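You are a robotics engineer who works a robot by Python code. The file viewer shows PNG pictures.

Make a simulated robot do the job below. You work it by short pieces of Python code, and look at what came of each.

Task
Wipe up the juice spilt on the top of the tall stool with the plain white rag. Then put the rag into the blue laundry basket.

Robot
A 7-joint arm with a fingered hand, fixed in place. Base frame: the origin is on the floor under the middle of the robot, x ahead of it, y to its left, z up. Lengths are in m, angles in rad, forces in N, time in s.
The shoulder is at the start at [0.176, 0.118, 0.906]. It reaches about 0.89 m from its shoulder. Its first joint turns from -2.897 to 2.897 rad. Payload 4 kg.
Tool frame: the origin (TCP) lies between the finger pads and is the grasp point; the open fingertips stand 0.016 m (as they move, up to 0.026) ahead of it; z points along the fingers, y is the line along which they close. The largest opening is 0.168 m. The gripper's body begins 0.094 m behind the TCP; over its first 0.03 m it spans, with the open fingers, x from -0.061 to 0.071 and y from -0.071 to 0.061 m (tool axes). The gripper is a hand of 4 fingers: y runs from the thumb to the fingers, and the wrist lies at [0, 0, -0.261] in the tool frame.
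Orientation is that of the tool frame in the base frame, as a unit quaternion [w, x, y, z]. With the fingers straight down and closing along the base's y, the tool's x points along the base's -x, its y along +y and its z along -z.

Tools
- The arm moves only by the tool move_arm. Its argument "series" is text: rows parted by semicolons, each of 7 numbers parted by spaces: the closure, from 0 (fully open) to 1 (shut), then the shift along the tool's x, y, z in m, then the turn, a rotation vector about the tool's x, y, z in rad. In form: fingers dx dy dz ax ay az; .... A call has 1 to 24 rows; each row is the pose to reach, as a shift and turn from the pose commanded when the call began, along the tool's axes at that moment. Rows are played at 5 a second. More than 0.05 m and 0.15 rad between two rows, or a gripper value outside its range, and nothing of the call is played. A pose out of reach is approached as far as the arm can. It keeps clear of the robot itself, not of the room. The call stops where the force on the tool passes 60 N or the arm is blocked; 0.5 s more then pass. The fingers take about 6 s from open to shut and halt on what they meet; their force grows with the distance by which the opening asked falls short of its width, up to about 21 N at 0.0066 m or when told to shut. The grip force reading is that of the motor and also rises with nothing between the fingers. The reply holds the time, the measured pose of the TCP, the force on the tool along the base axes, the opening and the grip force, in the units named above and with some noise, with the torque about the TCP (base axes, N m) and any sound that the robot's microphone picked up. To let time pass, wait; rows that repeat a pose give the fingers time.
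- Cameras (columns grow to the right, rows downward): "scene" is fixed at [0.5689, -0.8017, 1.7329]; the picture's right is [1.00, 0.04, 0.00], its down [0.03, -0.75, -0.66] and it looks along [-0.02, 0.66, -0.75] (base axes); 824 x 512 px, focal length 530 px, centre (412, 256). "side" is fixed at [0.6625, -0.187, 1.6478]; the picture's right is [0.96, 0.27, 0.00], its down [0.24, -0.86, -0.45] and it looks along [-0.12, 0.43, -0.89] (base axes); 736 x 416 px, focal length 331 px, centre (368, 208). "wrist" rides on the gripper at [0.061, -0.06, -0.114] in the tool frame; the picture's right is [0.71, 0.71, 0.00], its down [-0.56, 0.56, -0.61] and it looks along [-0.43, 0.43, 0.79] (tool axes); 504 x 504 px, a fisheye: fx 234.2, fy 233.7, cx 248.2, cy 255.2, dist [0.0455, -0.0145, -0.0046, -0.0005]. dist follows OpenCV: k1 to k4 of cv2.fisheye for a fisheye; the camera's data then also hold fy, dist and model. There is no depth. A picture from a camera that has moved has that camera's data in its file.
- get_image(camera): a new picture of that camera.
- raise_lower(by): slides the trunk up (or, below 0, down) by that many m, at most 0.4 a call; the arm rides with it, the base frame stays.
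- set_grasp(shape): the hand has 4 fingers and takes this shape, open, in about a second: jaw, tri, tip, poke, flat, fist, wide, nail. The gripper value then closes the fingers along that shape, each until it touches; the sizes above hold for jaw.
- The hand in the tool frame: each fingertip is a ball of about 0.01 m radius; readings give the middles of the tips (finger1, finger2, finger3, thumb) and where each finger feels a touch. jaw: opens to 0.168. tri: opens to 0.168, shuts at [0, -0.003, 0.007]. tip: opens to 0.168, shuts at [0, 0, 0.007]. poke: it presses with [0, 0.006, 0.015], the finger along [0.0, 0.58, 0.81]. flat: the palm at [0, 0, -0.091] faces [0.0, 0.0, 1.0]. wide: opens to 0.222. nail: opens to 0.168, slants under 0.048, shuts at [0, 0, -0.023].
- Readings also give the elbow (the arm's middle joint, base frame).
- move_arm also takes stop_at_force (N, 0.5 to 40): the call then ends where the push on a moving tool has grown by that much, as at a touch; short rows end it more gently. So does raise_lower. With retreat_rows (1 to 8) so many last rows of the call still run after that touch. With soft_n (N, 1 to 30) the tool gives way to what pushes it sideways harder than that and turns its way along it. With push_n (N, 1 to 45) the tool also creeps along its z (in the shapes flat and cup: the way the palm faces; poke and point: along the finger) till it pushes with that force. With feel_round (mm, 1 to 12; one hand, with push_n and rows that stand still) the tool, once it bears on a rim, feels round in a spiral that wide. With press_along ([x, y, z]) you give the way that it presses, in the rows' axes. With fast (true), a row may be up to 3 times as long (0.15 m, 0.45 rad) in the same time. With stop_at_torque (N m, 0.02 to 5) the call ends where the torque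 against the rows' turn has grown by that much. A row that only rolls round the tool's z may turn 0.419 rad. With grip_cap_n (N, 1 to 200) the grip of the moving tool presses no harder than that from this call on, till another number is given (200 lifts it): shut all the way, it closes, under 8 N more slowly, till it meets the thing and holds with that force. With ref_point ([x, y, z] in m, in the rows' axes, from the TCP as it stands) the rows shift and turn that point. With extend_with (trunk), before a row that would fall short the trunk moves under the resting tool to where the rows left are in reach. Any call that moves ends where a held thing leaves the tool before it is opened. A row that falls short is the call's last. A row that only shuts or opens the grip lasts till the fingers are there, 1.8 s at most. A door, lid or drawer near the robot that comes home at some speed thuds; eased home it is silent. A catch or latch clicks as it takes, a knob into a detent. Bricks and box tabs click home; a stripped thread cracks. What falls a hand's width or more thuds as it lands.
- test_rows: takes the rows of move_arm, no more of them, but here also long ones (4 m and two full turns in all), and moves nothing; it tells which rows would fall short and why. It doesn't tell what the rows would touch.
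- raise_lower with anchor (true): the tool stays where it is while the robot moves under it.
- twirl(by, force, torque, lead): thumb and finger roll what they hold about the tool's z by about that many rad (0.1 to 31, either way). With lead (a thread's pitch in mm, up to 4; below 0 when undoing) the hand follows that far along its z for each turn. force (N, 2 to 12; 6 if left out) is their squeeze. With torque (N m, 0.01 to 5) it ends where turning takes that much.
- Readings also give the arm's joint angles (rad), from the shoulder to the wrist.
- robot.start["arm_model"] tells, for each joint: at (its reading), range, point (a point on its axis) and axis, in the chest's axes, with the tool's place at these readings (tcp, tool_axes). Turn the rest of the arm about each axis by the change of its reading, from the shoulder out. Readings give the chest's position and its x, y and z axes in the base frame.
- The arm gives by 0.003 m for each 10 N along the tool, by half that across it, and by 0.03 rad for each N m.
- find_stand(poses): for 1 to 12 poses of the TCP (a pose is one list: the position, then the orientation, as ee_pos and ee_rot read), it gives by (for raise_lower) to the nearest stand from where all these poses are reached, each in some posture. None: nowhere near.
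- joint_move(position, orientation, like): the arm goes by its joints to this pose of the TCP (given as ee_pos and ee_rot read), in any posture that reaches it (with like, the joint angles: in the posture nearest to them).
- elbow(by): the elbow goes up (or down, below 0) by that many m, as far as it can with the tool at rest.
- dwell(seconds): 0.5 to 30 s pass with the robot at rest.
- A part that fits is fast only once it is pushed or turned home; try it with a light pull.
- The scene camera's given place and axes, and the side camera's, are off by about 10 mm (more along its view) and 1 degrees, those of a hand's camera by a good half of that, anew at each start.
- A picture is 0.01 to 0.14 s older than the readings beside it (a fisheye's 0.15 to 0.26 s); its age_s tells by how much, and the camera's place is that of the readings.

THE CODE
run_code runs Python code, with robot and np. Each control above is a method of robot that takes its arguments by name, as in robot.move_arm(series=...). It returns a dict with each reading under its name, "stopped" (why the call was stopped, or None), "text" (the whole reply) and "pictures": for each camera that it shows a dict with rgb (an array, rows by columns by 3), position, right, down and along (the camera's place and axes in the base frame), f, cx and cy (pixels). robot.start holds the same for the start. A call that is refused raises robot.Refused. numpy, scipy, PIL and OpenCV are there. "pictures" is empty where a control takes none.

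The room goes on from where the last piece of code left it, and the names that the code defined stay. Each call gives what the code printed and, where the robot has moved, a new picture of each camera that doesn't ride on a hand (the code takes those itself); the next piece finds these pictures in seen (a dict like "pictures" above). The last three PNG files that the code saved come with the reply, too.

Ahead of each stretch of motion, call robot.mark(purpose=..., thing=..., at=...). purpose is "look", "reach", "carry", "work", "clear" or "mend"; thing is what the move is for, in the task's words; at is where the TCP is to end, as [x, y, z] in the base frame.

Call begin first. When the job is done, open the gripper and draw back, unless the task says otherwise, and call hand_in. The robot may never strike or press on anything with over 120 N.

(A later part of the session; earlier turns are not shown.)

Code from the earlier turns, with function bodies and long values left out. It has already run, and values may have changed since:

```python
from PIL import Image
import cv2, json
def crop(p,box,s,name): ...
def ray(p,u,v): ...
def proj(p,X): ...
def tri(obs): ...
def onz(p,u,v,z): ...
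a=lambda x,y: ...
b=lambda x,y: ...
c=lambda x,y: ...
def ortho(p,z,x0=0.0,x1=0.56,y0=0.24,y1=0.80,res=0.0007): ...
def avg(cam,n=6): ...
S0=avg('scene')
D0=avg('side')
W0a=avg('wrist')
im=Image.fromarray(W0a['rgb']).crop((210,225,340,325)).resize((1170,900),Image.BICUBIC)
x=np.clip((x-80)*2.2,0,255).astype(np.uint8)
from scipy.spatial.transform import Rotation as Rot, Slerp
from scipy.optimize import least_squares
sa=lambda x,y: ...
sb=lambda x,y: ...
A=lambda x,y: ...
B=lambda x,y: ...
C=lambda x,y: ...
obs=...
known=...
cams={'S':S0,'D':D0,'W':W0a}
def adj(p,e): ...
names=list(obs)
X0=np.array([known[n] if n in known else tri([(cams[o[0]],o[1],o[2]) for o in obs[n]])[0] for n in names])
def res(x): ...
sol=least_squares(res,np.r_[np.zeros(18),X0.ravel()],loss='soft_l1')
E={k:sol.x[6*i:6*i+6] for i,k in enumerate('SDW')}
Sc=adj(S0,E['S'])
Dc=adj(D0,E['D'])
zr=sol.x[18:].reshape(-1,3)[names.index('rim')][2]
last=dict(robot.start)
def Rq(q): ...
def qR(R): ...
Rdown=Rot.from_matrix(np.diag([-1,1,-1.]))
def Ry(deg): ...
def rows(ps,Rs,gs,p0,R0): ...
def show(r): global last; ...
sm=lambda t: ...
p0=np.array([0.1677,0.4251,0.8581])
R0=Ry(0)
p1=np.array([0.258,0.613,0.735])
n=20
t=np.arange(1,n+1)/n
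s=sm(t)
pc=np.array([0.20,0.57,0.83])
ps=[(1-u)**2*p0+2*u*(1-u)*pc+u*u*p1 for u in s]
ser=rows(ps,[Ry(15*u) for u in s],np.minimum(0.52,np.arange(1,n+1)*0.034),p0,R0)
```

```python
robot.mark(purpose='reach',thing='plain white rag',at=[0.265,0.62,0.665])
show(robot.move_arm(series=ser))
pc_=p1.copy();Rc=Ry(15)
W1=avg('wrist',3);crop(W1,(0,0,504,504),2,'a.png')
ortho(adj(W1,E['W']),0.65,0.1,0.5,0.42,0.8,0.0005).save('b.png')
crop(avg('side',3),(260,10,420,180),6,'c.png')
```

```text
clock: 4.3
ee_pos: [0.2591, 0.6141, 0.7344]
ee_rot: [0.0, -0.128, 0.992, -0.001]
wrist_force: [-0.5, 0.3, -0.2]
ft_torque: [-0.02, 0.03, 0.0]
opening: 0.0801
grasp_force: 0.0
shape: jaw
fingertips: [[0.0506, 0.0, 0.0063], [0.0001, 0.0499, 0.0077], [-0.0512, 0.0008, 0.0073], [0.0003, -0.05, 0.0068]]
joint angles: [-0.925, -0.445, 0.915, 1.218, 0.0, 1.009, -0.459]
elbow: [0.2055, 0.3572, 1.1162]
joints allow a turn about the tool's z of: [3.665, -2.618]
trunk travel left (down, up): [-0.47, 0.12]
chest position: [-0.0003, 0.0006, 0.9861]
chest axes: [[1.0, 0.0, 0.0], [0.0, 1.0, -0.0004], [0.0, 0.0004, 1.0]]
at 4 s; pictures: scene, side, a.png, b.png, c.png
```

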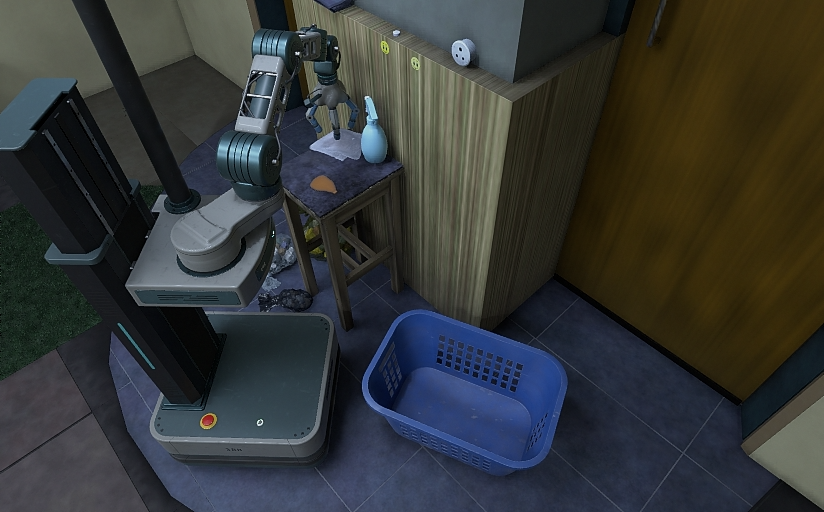

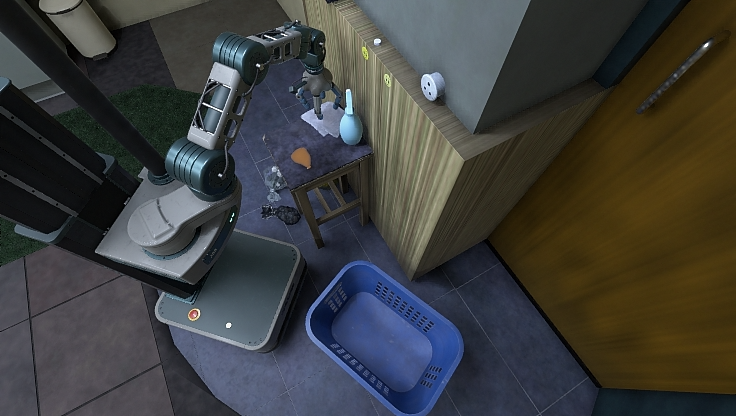

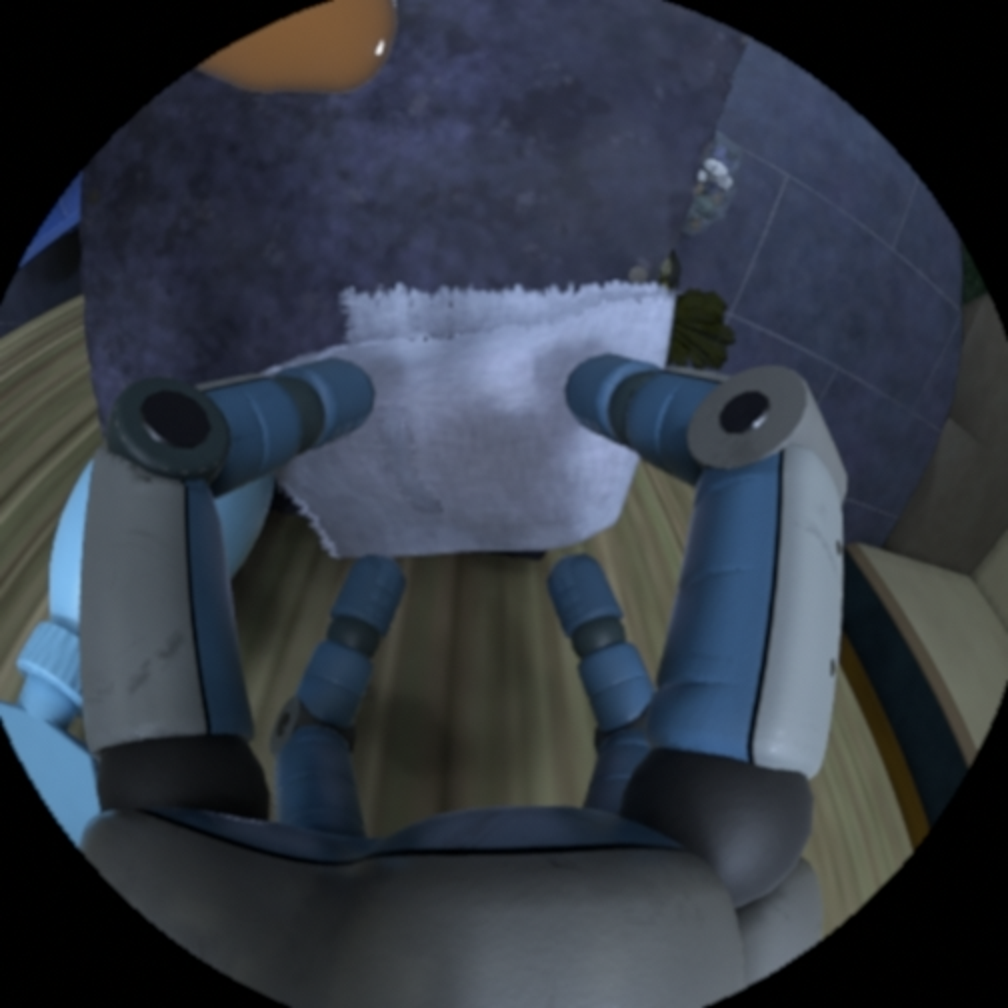

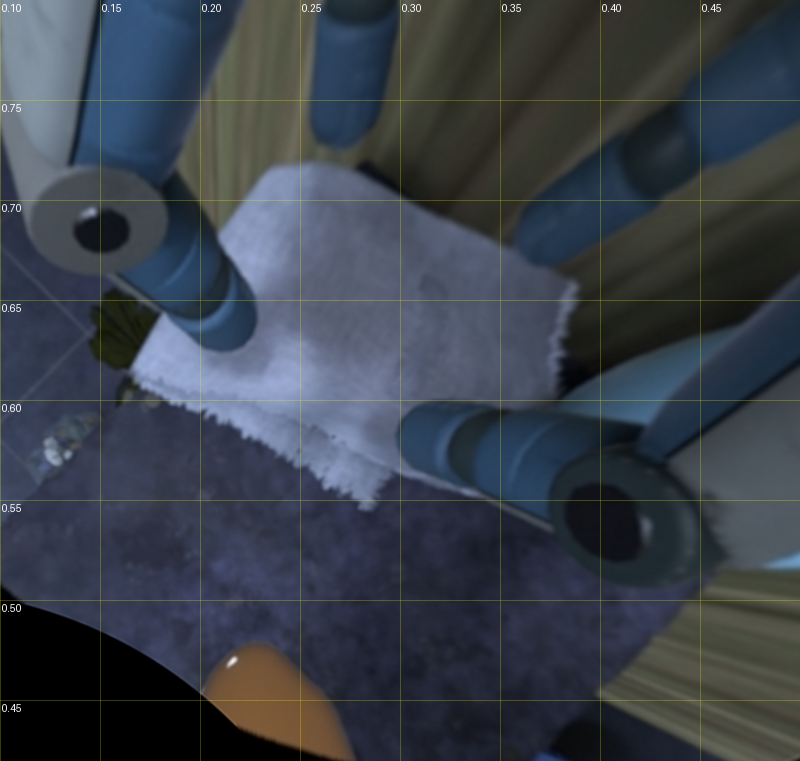

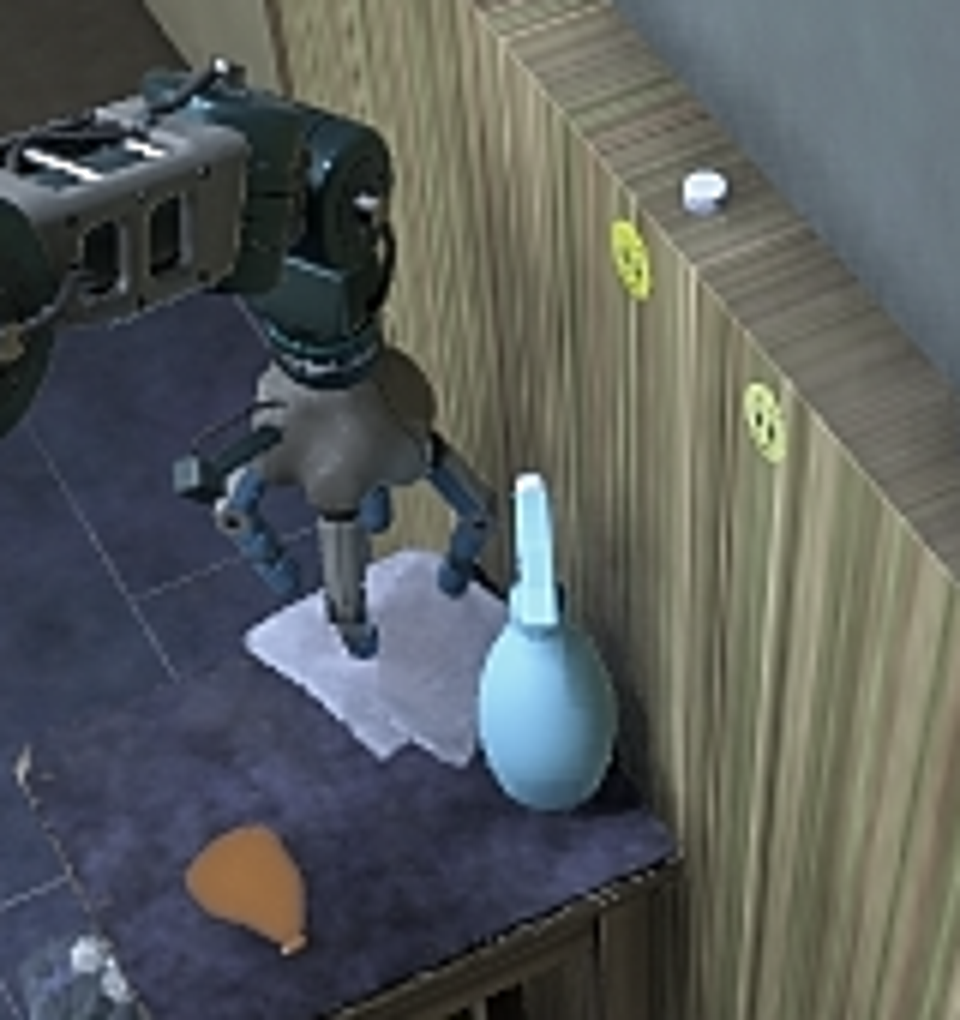

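```python
w0=adj(W0a,E['W']);w1=adj(W1,E['W'])
f0=lambda x,y:(w0,210+x/9-.5,225+y/9-.5); f1=lambda x,y:(w1,x/2-.5,y/2-.5)
bb=lambda x,y:(Dc,)+b(x,y)[1:]; aa=lambda x,y:(Sc,)+a(x,y)[1:]
print('notch tip',tri([f0(315,268),f1(340,292)]),tri([f0(315,268),f1(340,292),bb(472,399),aa(435,486)]))
print('far right',tri([f0(365,782),f1(333,556)]))
print('left',tri([f0(1015,112),f1(674,290)]),tri([f0(1015,112),f1(674,290),bb(335,280),aa(237,406)]))
print('far left',tri([f0(1022,560),f1(615,524)]),tri([f0(1022,560),f1(615,524),bb(485,192),aa(412,290)]))
print('near right',tri([f0(200,405),bb(556,403),aa(530,475)]))
print('stool far corner',tri([f1(545,556),bb(563,198)]))
print('knuckle',tri([f1(175,418),(Dc,260+345/6,10+595/6)]),tri([f1(290,720),(Dc,260+478/6,10+522/6)]))
```

```text
notch tip (array([0.2865, 0.5449, 0.6422]), [0.0015, 0.0015]) (array([0.2835, 0.5431, 0.646 ]), [0.0007, 0.0033, 0.0015, 0.0013])
far right (array([0.3763, 0.6508, 0.66  ]), [0.0016, 0.0016])
left (array([0.1634, 0.6142, 0.6415]), [0.0016, 0.0016]) (array([0.1632, 0.6133, 0.6426]), [0.0016, 0.0018, 0.001, 0.0003])
far left (array([0.2398, 0.7436, 0.6185]), [0.0009, 0.0009]) (array([0.2364, 0.7225, 0.639 ]), [0.004, 0.0032, 0.0089, 0.0109])
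near right (array([0.3315, 0.5582, 0.6386]), [0.0026, 0.0009, 0.0019])
stool far corner (array([0.2826, 0.7259, 0.6398]), [0.0014, 0.0014])
knuckle (array([0.276 , 0.5454, 0.7799]), [0.0025, 0.0025]) (array([0.3321, 0.6248, 0.7809]), [0.0022, 0.0022])
at 4 s; pictures: none, as the robot has not moved
```

```python
zs=[0.727,0.717,0.707,0.697,0.688,0.681,0.676,0.672]+list(np.arange(0.670,0.6495,-0.0015))
ps=[];
for i,z in enumerate(zs):
    u=min(1,(i+1)/5); ps.append([0.258+u*0.008,0.613+u*0.010,z])
show(robot.move_arm(series=rows(ps,[Rc]*len(ps),[0.52]*len(ps),pc_,Rc),stop_at_force=3))
W2=avg('wrist',3);crop(W2,(0,0,504,504),2,'a.png')
crop(avg('side',3),(260,10,420,180),6,'c.png')
```

```text
clock: 8.3
ee_pos: [0.2662, 0.6244, 0.6695]
ee_rot: [0.0, -0.132, 0.991, -0.001]
wrist_force: [0.3, -0.1, 3.2]
ft_torque: [0.02, 0.01, 0.03]
opening: 0.0802
grasp_force: 0.0
shape: jaw
fingertips: [[0.0506, 0.0, 0.0063], [0.0001, 0.0499, 0.0077], [-0.0512, 0.0008, 0.0073], [0.0003, -0.05, 0.0068]]
joint angles: [-0.949, -0.403, 1.1, 1.112, 0.0, 0.93, -0.485]
elbow: [0.2125, 0.3769, 1.0716]
joints allow a turn about the tool's z of: [3.665, -2.618]
trunk travel left (down, up): [-0.47, 0.12]
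chest position: [-0.0004, 0.0003, 0.9861]
chest axes: [[1.0, 0.0, 0.0001], [0.0, 1.0, -0.0001], [-0.0001, 0.0001, 1.0]]
stopped in row 12: the force on the tool changed by as much as was asked; the commanded pose now lies on the row's line, as far along as the tool got
at 8 s; pictures: scene, side, a.png, c.png
```

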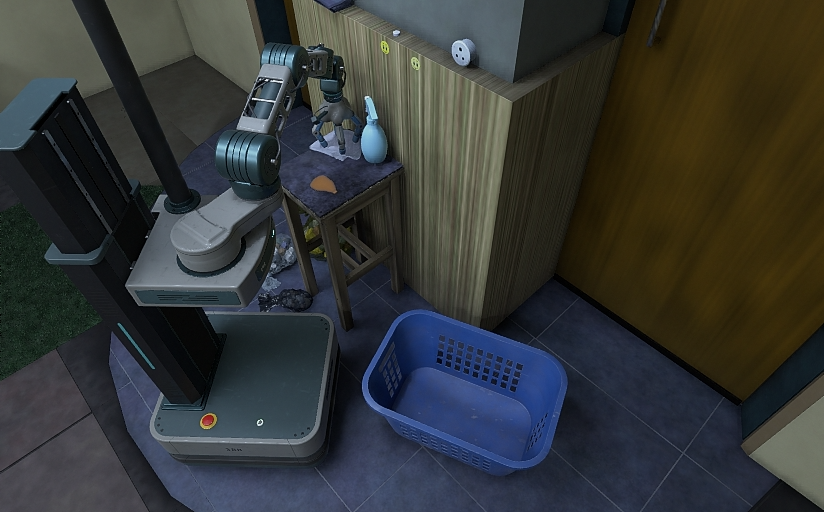

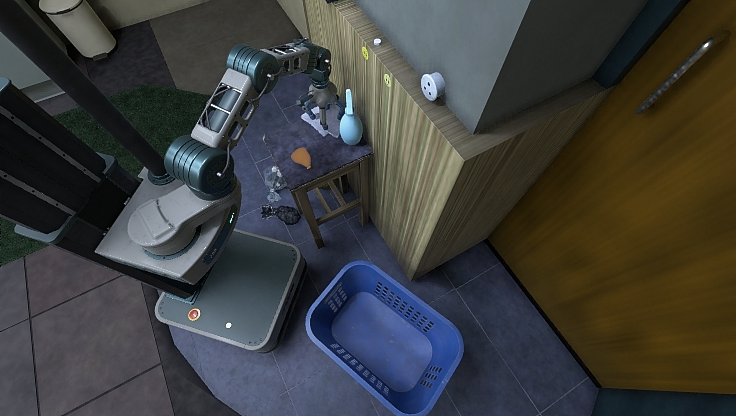

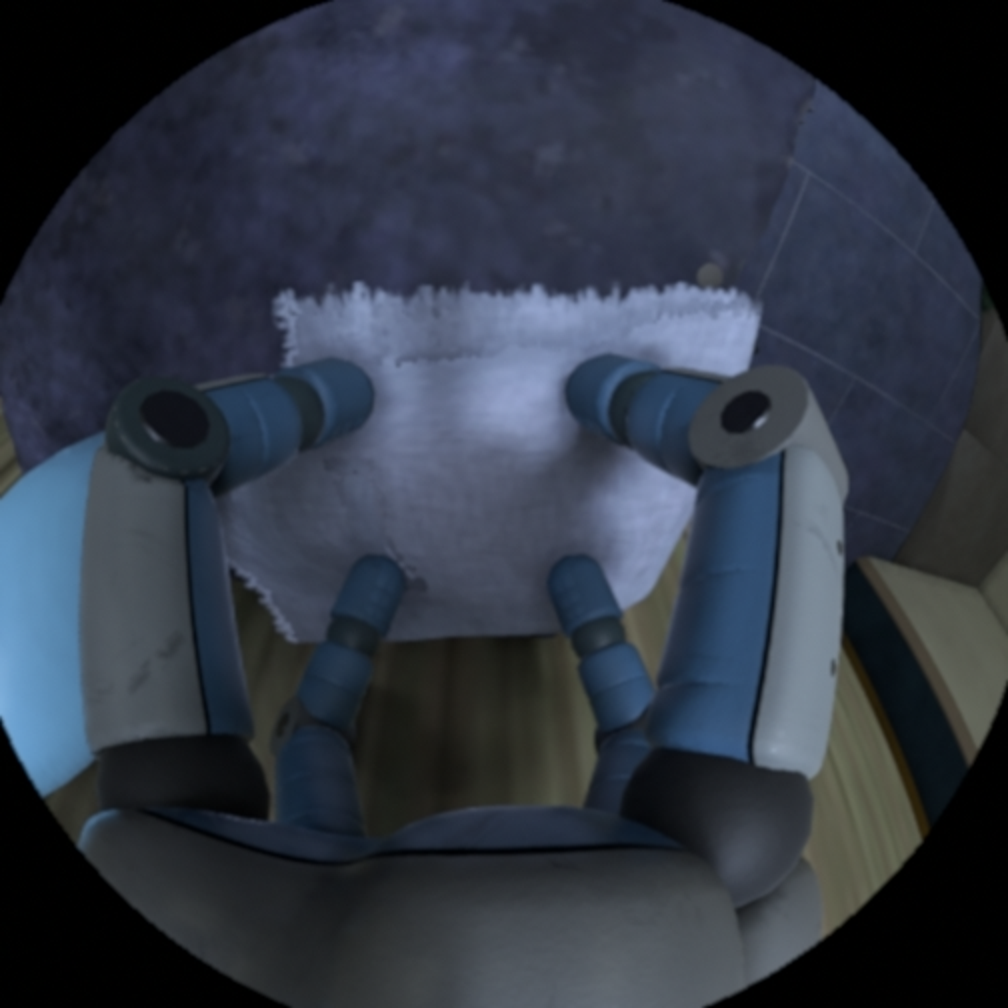

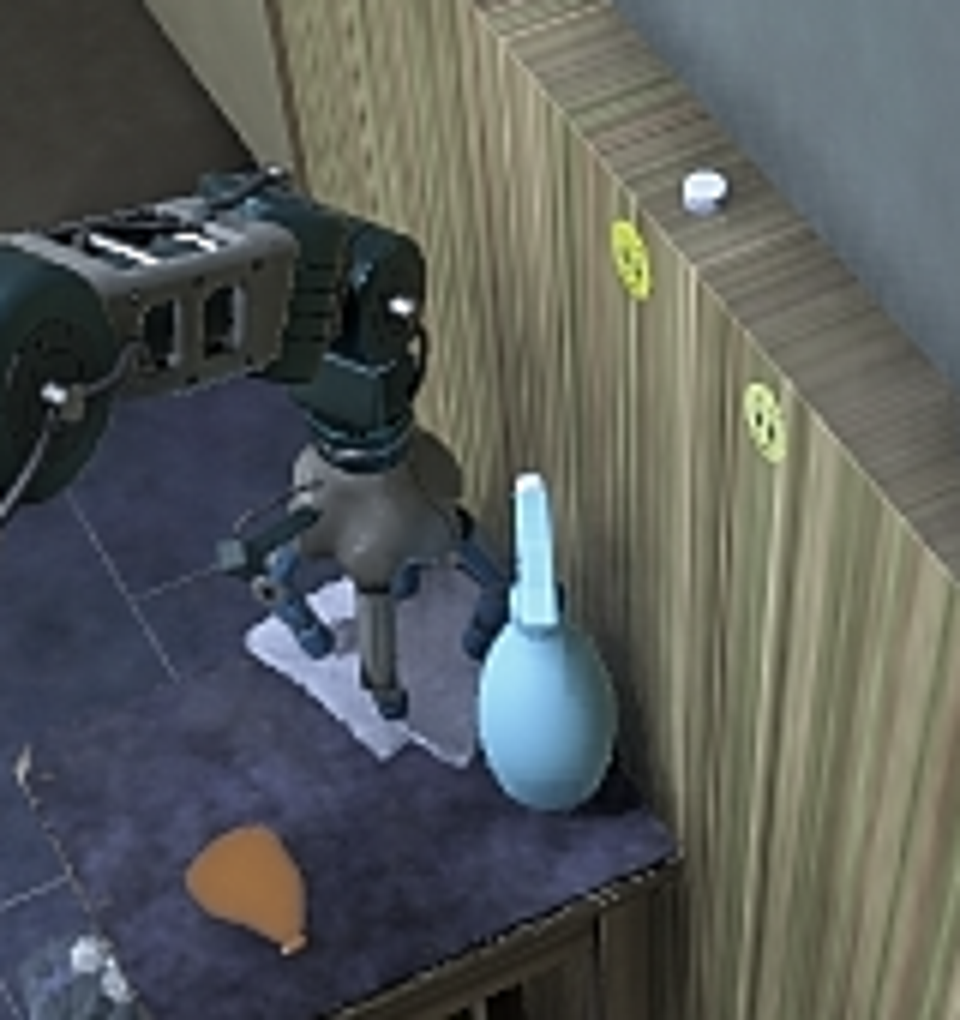

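```python
gs=[0.52]*3+list(np.linspace(0.52,1,16)[1:])+[1,1]
show(robot.move_arm(series='; '.join('%.3f 0 0 0 0 0 0'%g for g in gs),push_n=7))
W3=avg('wrist',3);crop(W3,(0,0,504,504),2,'a.png')
crop(avg('side',3),(260,10,420,180),6,'c.png')
```

```text
clock: 15.4
ee_pos: [0.2665, 0.6239, 0.6662]
ee_rot: [0.001, -0.132, 0.991, 0.001]
wrist_force: [-0.2, 0.6, 6.8]
mean force: [-0.03, -0.11, 6.23]
ft_torque: [0.05, 0.06, -0.02]
opening: 0.0333
grasp_force: 21.4
shape: jaw
fingertips: [[0.0184, -0.0003, 0.0045], [-0.0003, 0.0188, 0.0034], [-0.0181, -0.0002, 0.0033], [0.0002, -0.0204, 0.0046]]
joint angles: [-0.948, -0.403, 1.107, 1.114, -0.002, 0.918, -0.483]
elbow: [0.2113, 0.3781, 1.0724]
joints allow a turn about the tool's z of: [3.665, -2.618]
trunk travel left (down, up): [-0.47, 0.12]
chest position: [-0.0005, 0.0001, 0.9861]
chest axes: [[1.0, 0.0, 0.0002], [0.0, 1.0, 0.0002], [-0.0002, -0.0002, 1.0]]
at 16 s; pictures: scene, side, a.png, c.png
```

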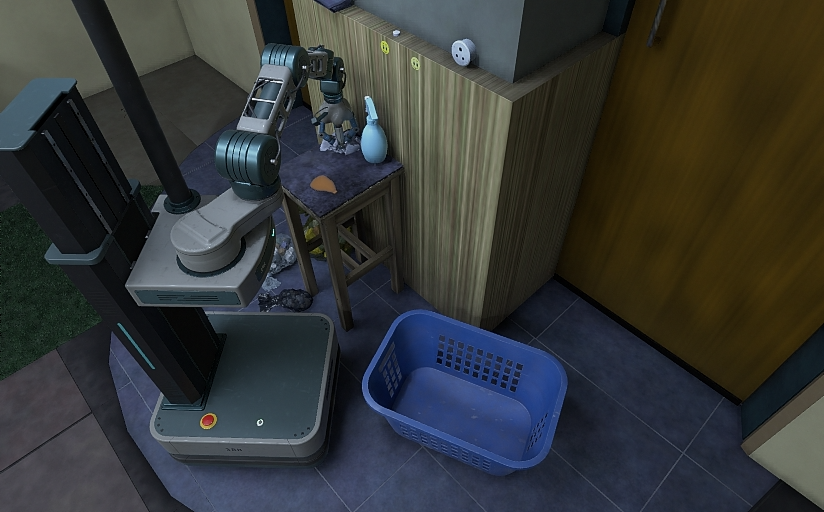

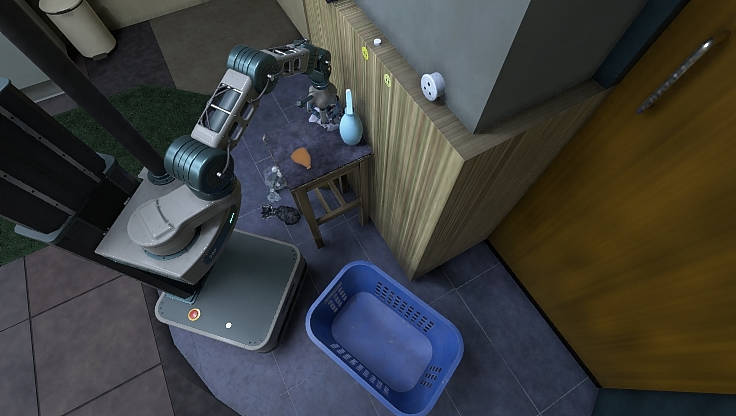

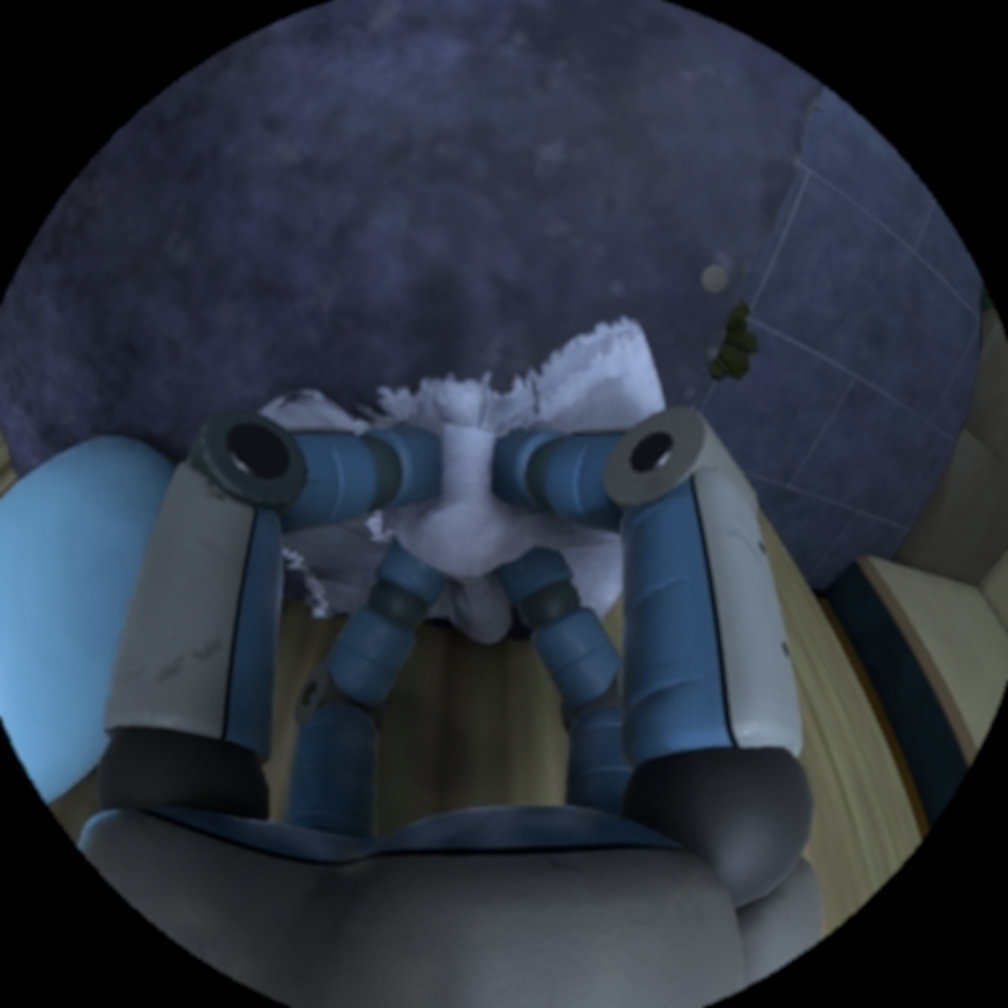

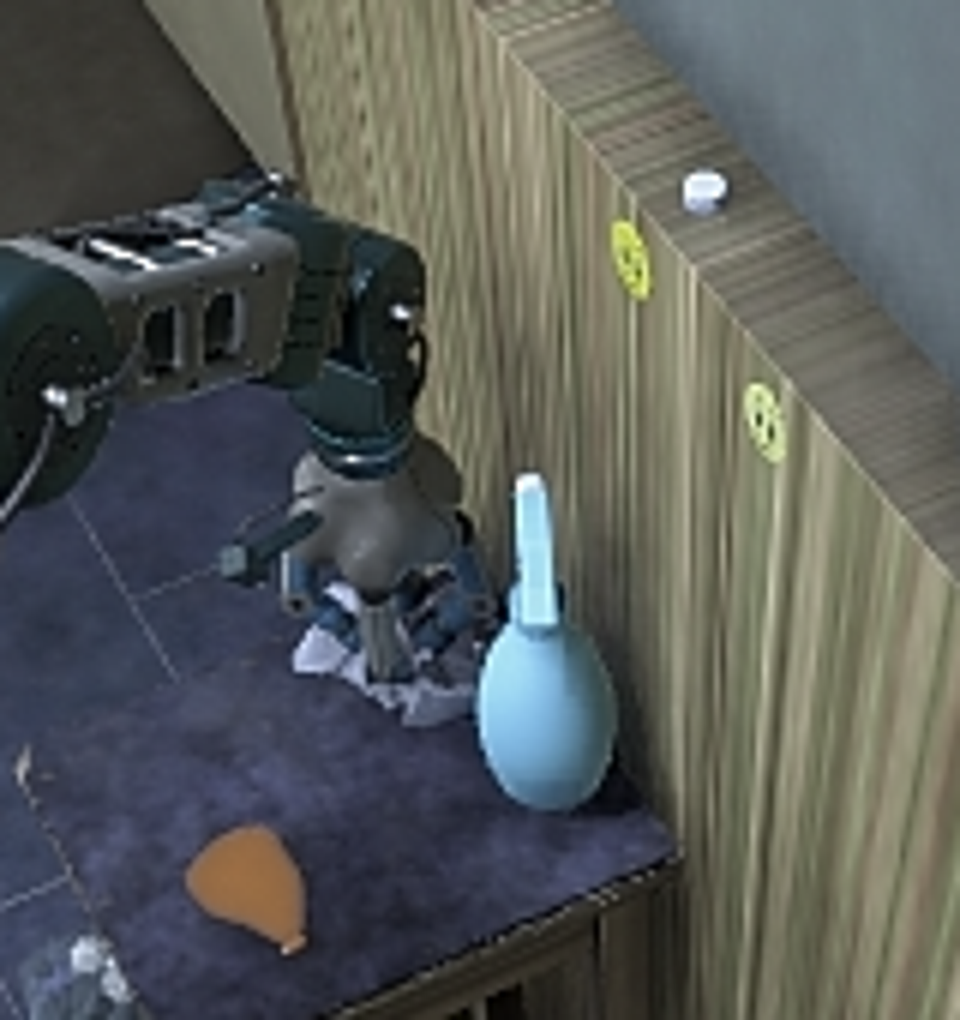

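```python
ZT=0.641
# juice outline from the first pictures
def juice_mask(p):
    x=p['rgb'].astype(float); return (x[...,0]-x[...,2]>25)&(x[...,0]>1.2*x[...,1])
m=juice_mask(W0a); m[:160]=0;m[225:]=0;m[:,:165]=0;m[:,255:]=0
J=np.array([onz(w0,u,v,ZT) for v,u in zip(*np.nonzero(m))]);print(J.mean(0),J.min(0),J.max(0))
pc_=np.array([0.266,0.623,0.666])
def wipe(xy,push=4,**kw):
    global pc_
    ps=[[x,y,pc_[2]] for x,y in xy]
    r=robot.move_arm(series=rows(ps,[Rc]*len(ps),[1]*len(ps),pc_,Rc),push_n=push,**kw); show(r)
    pc_=np.array([*(r['ee_pos'][:2] if r['stopped'] else xy[-1]),r['ee_pos'][2]])
def look():
    global Wn,Dn,Sn
    Wn=avg('wrist',3);crop(Wn,(0,0,504,504),2,'a.png')
    Dn=avg('side',4);crop(Dn,(245,70,395,220),6,'b.png')
    Sn=avg('scene',4);crop(Sn,(270,80,420,230),6,'c.png')
robot.mark(purpose='work',thing='juice spilt on the top of the tall stool',at=[0.228,0.447,0.665])
v=np.r_[0.3,0.7,1,1.3,1.5,1.5,1.5,1.3,1.1,0.9,0.8,[0.6]*11,0.4,0.2]; s=np.cumsum(v)/v.sum()
q0=pc_[:2];qc=np.array([0.226,0.55]);q1=np.array([0.228,0.447])
wipe([(1-u)**2*q0+2*u*(1-u)*qc+u*u*q1 for u in s],push=5)
look()
```

```text
[0.23635689 0.43328992 0.641     ] [0.1981 0.3942 0.641 ] [0.2835 0.474  0.641 ]
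clock: 20.7
ee_pos: [0.2278, 0.4496, 0.6658]
ee_rot: [0.001, -0.132, 0.991, 0.002]
wrist_force: [0.3, 2.1, 6.1]
ft_torque: [0.09, 0.02, -0.02]
opening: 0.033
grasp_force: 20.8
shape: jaw
fingertips: [[0.0184, -0.0003, 0.0045], [-0.0003, 0.0188, 0.0034], [-0.0181, -0.0002, 0.0033], [0.0002, -0.0204, 0.0046]]
joint angles: [-0.693, -0.761, 0.663, 2.039, 0.0, 0.433, -0.38]
elbow: [0.2088, 0.2957, 1.1684]
joints allow a turn about the tool's z of: [3.665, -2.618]
trunk travel left (down, up): [-0.47, 0.12]
chest position: [-0.0004, 0.0003, 0.9861]
chest axes: [[1.0, 0.0, 0.0002], [0.0, 1.0, -0.0001], [-0.0002, 0.0001, 1.0]]
at 21 s; pictures: scene, side, a.png, b.png, c.png
```

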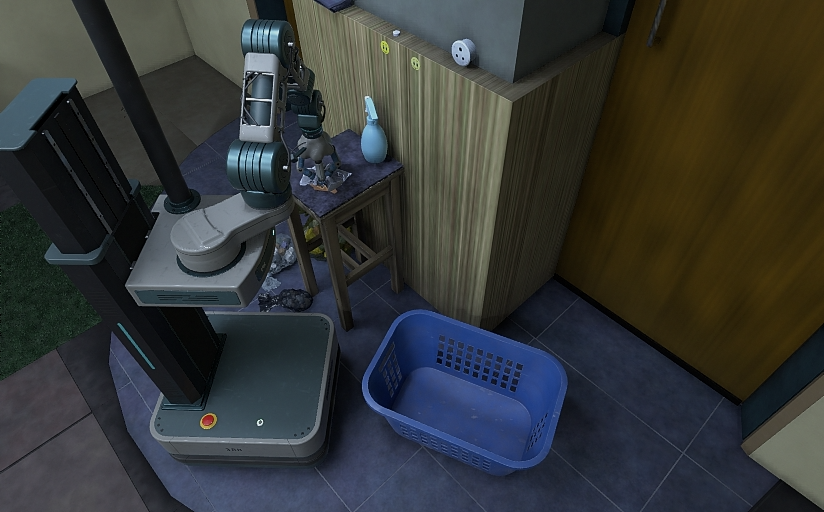

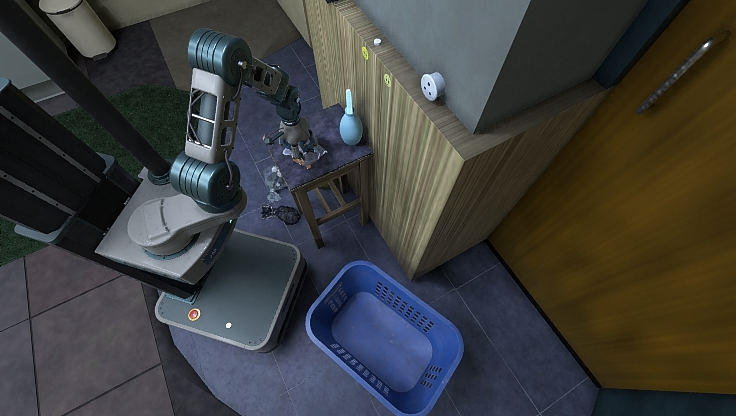

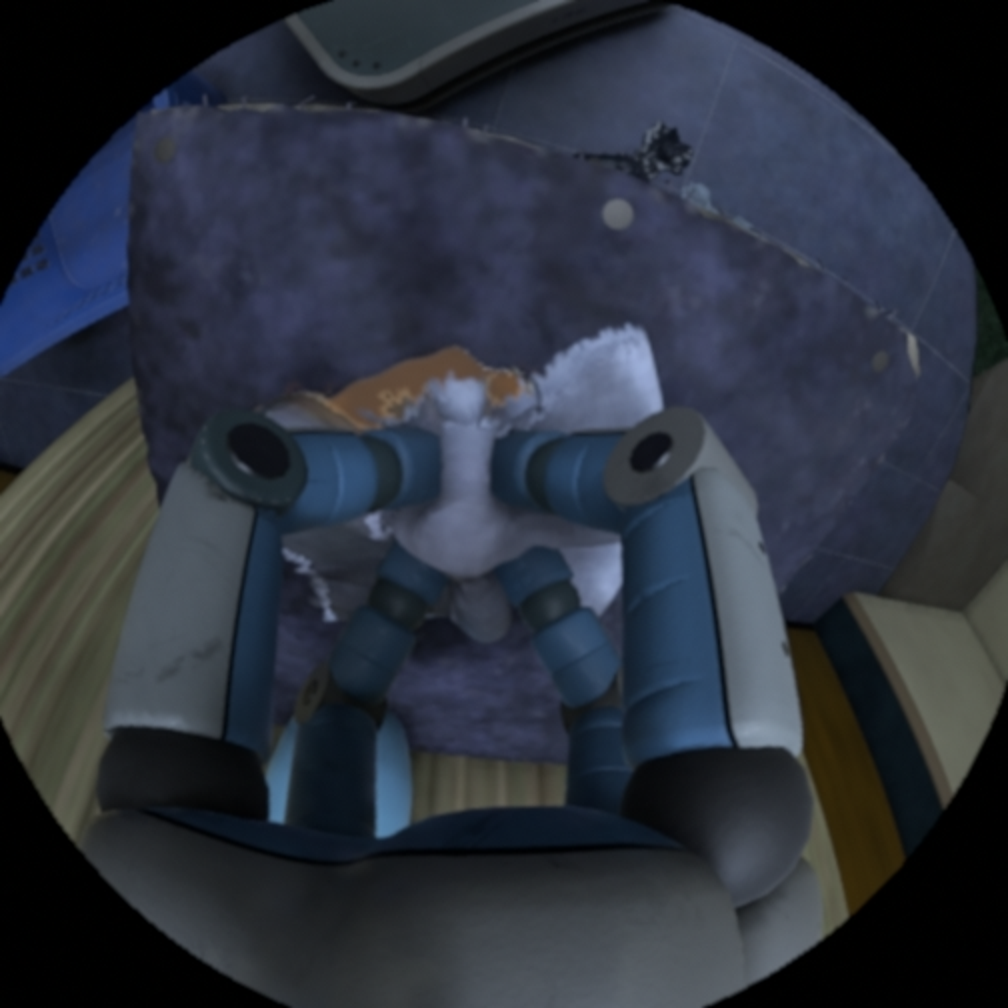

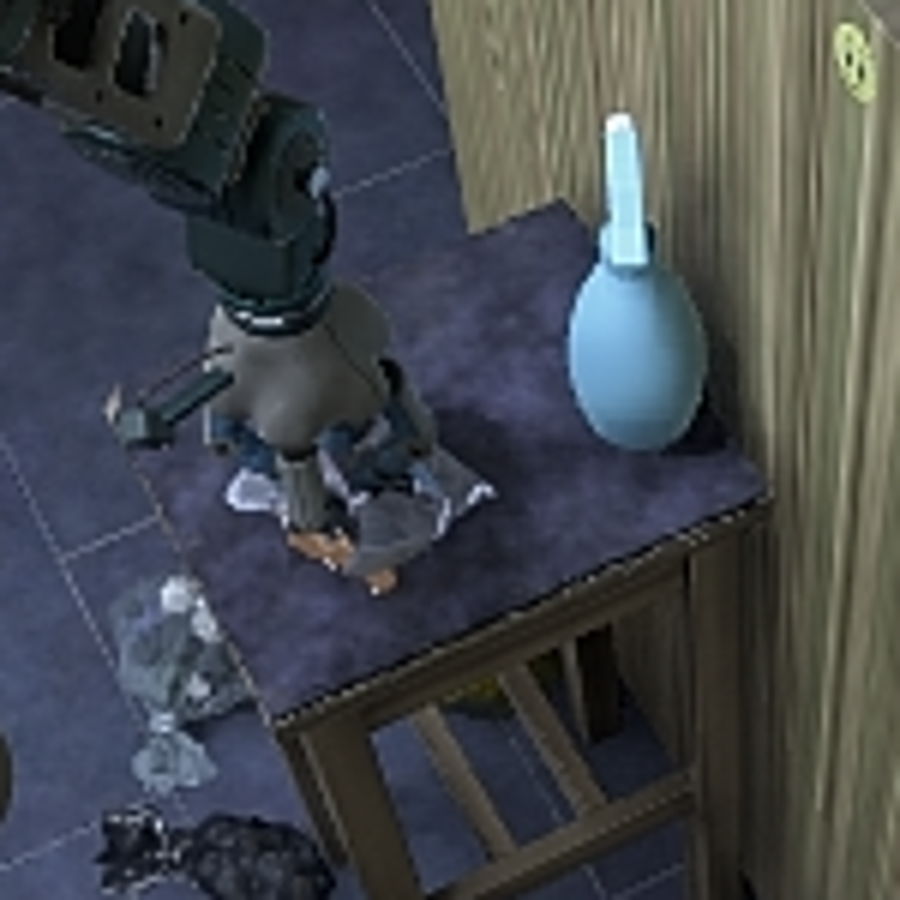

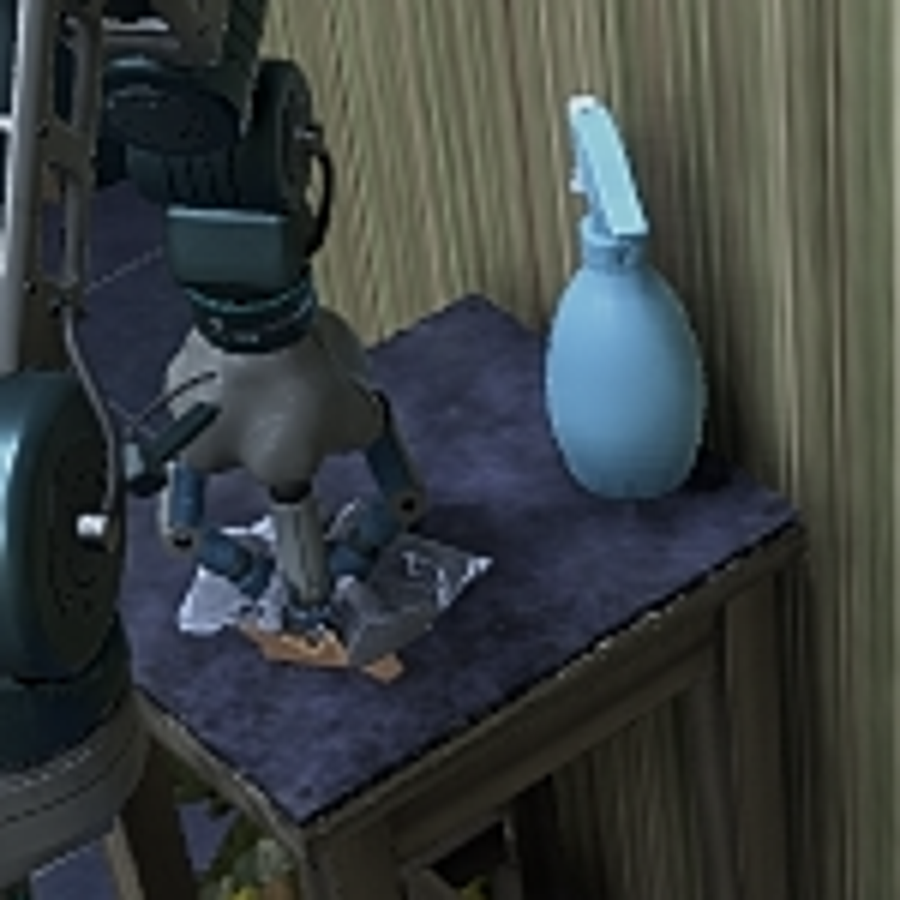

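```python
from scipy.interpolate import CubicSpline
def spline(way,n,ease=True):
    way=np.array(way,float);d=np.r_[0,np.cumsum(np.linalg.norm(np.diff(way,axis=0),axis=1))]
    v=np.ones(n)
    if ease: v[0]=v[-1]=.35;v[1]=v[-2]=.7
    return CubicSpline(d,way,bc_type='natural')(np.cumsum(v)/v.sum()*d[-1])
xy=spline([pc_[:2],(0.218,0.42),(0.228,0.393),(0.255,0.380),(0.282,0.392),(0.286,0.422),(0.268,0.465),(0.245,0.525)],24)
tr=robot.test_rows(series=rows([[x,y,pc_[2]] for x,y in xy],[Rc]*24,[1]*24,pc_,Rc))['text'];print(tr)
if 'every row' in tr:
    robot.mark(purpose='work',thing='juice spilt on the top of the tall stool',at=[0.245,0.525,0.665])
    wipe(xy,push=5);look()
```

```text
every row is in reach
fingertips at the last pose, as now bent (base frame): [[0.227, 0.521, 0.66], [0.239, 0.544, 0.66], [0.262, 0.53, 0.661], [0.25, 0.506, 0.66]]
clock: 26.1
ee_pos: [0.2456, 0.5237, 0.6657]
ee_rot: [0.0, -0.131, 0.991, 0.0]
wrist_force: [1.5, -1.8, 5.6]
ft_torque: [0.0, 0.0, -0.02]
opening: 0.0327
grasp_force: 20.8
shape: jaw
fingertips: [[0.0184, -0.0003, 0.0045], [0.0003, 0.0178, 0.004], [-0.0181, -0.0002, 0.0033], [0.0002, -0.0204, 0.0046]]
joint angles: [-0.773, -0.639, 0.826, 1.689, 0.002, 0.628, -0.424]
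elbow: [0.2122, 0.3279, 1.1413]
joints allow a turn about the tool's z of: [3.665, -2.618]
trunk travel left (down, up): [-0.47, 0.12]
chest position: [-0.0004, -0.0001, 0.9861]
chest axes: [[1.0, 0.0, 0.0001], [0.0, 1.0, 0.0004], [-0.0001, -0.0004, 1.0]]
at 26 s; pictures: scene, side, a.png, b.png, c.png
```

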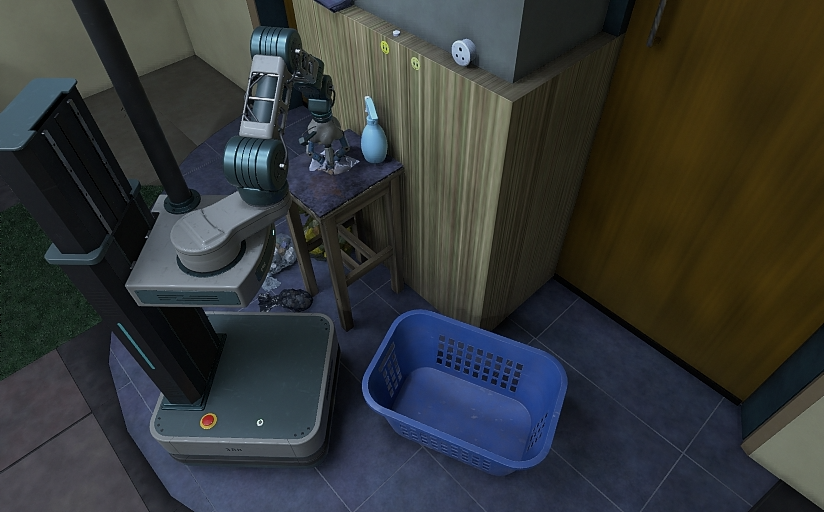

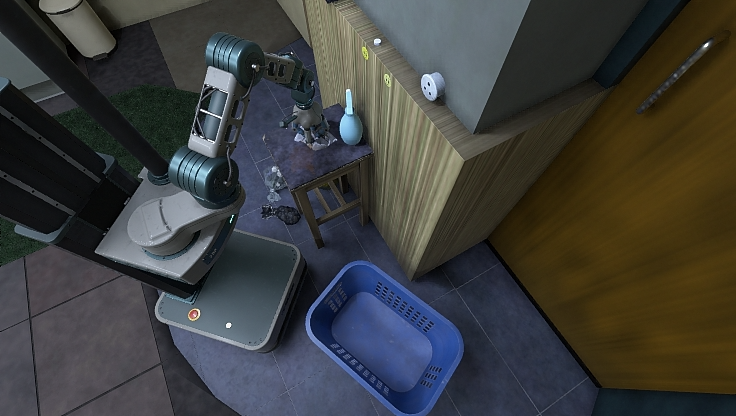

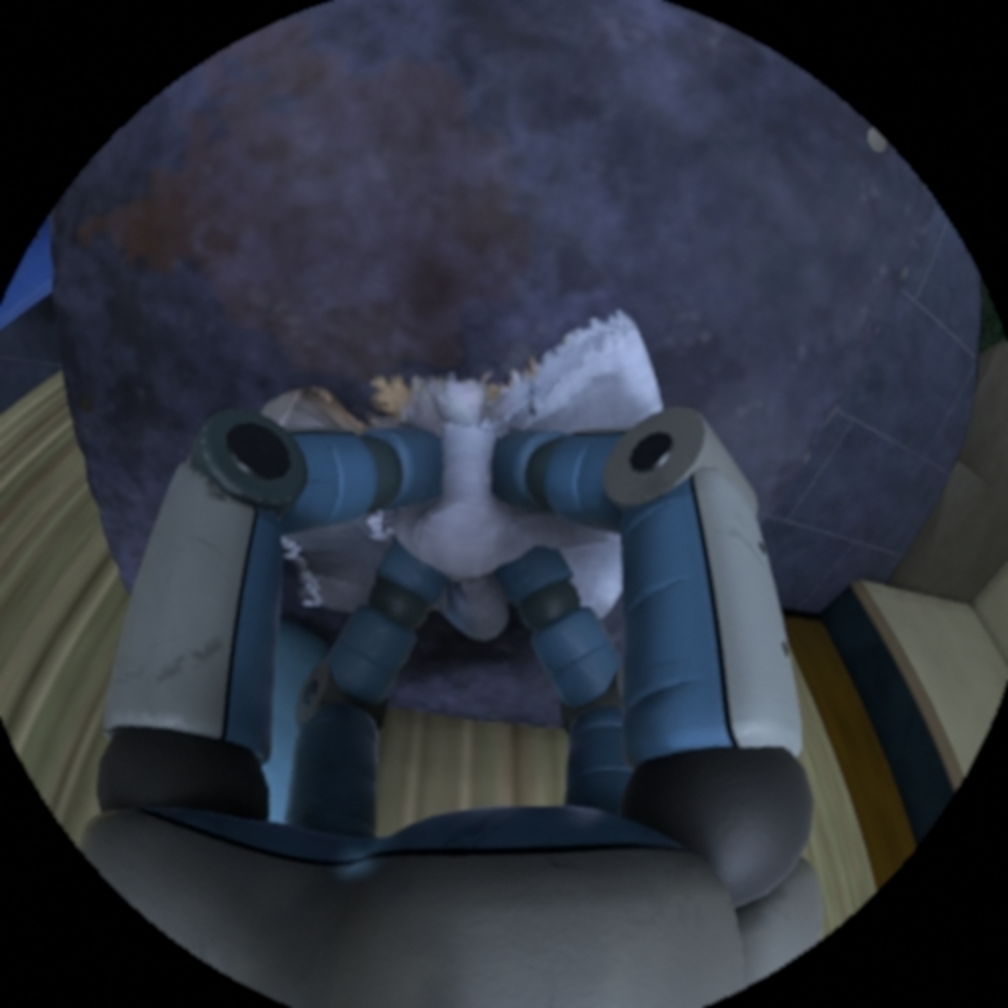

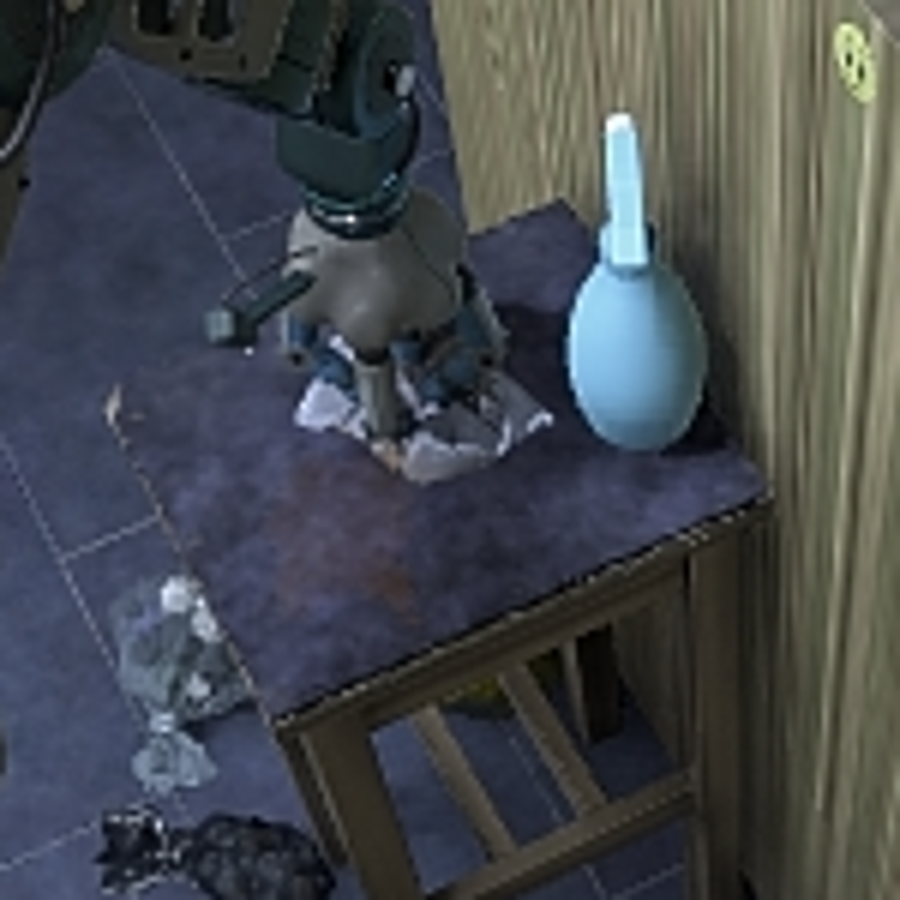

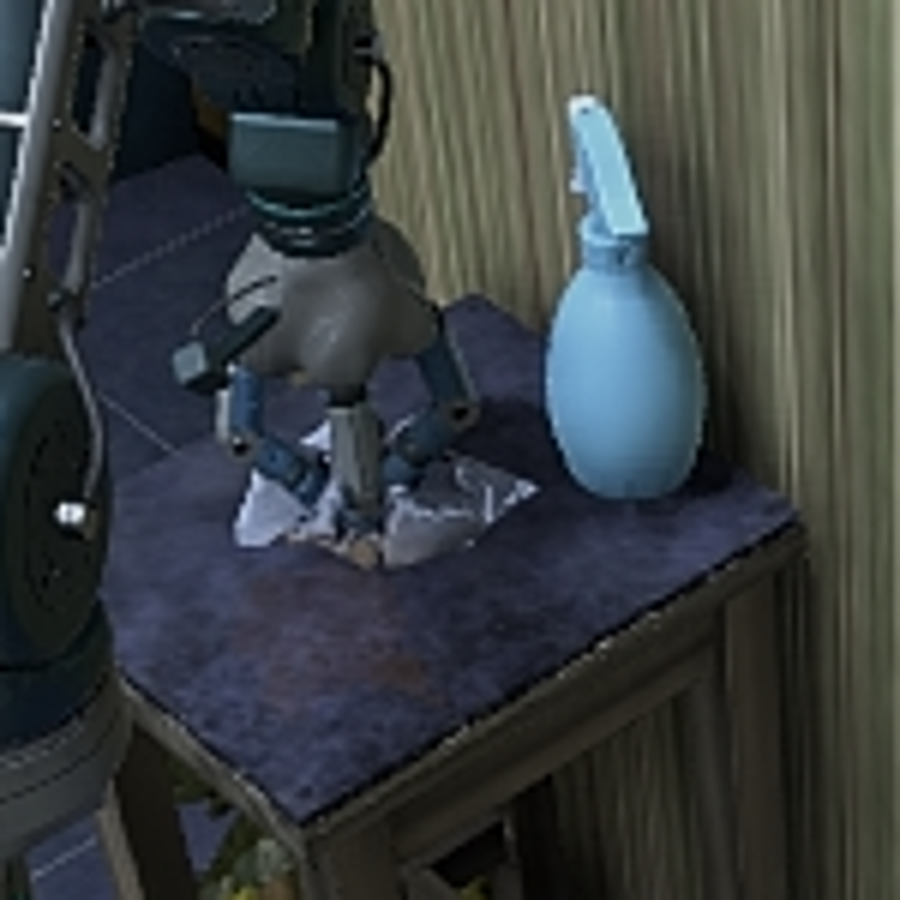

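```python
def film(p,sig=1.0,lo=None,span=0.35):
    x=cv2.GaussianBlur(p['rgb'].astype(np.float32),(0,0),sig); r=(x[...,0]+1)/(x[...,1]+1)
    q=dict(p); v=np.clip((r-(lo or 0.95))/span,0,1); q['rgb']=cv2.applyColorMap((v*255).astype(np.uint8),cv2.COLORMAP_INFERNO)[...,::-1]; return q
box=(0.1,0.42,0.27,0.59,0.0004)
Wn=avg('wrist',8);Dn=avg('side',10)
ortho(film(adj(Wn,E['W'])),ZT,*box).save('a.png');ortho(film(adj(Dn,E['D']),0.6),ZT,*box).save('b.png');ortho(adj(Wn,E['W']),ZT,*box).save('c.png')
```

```text
at 26 s; pictures: a.png, b.png, c.png
```

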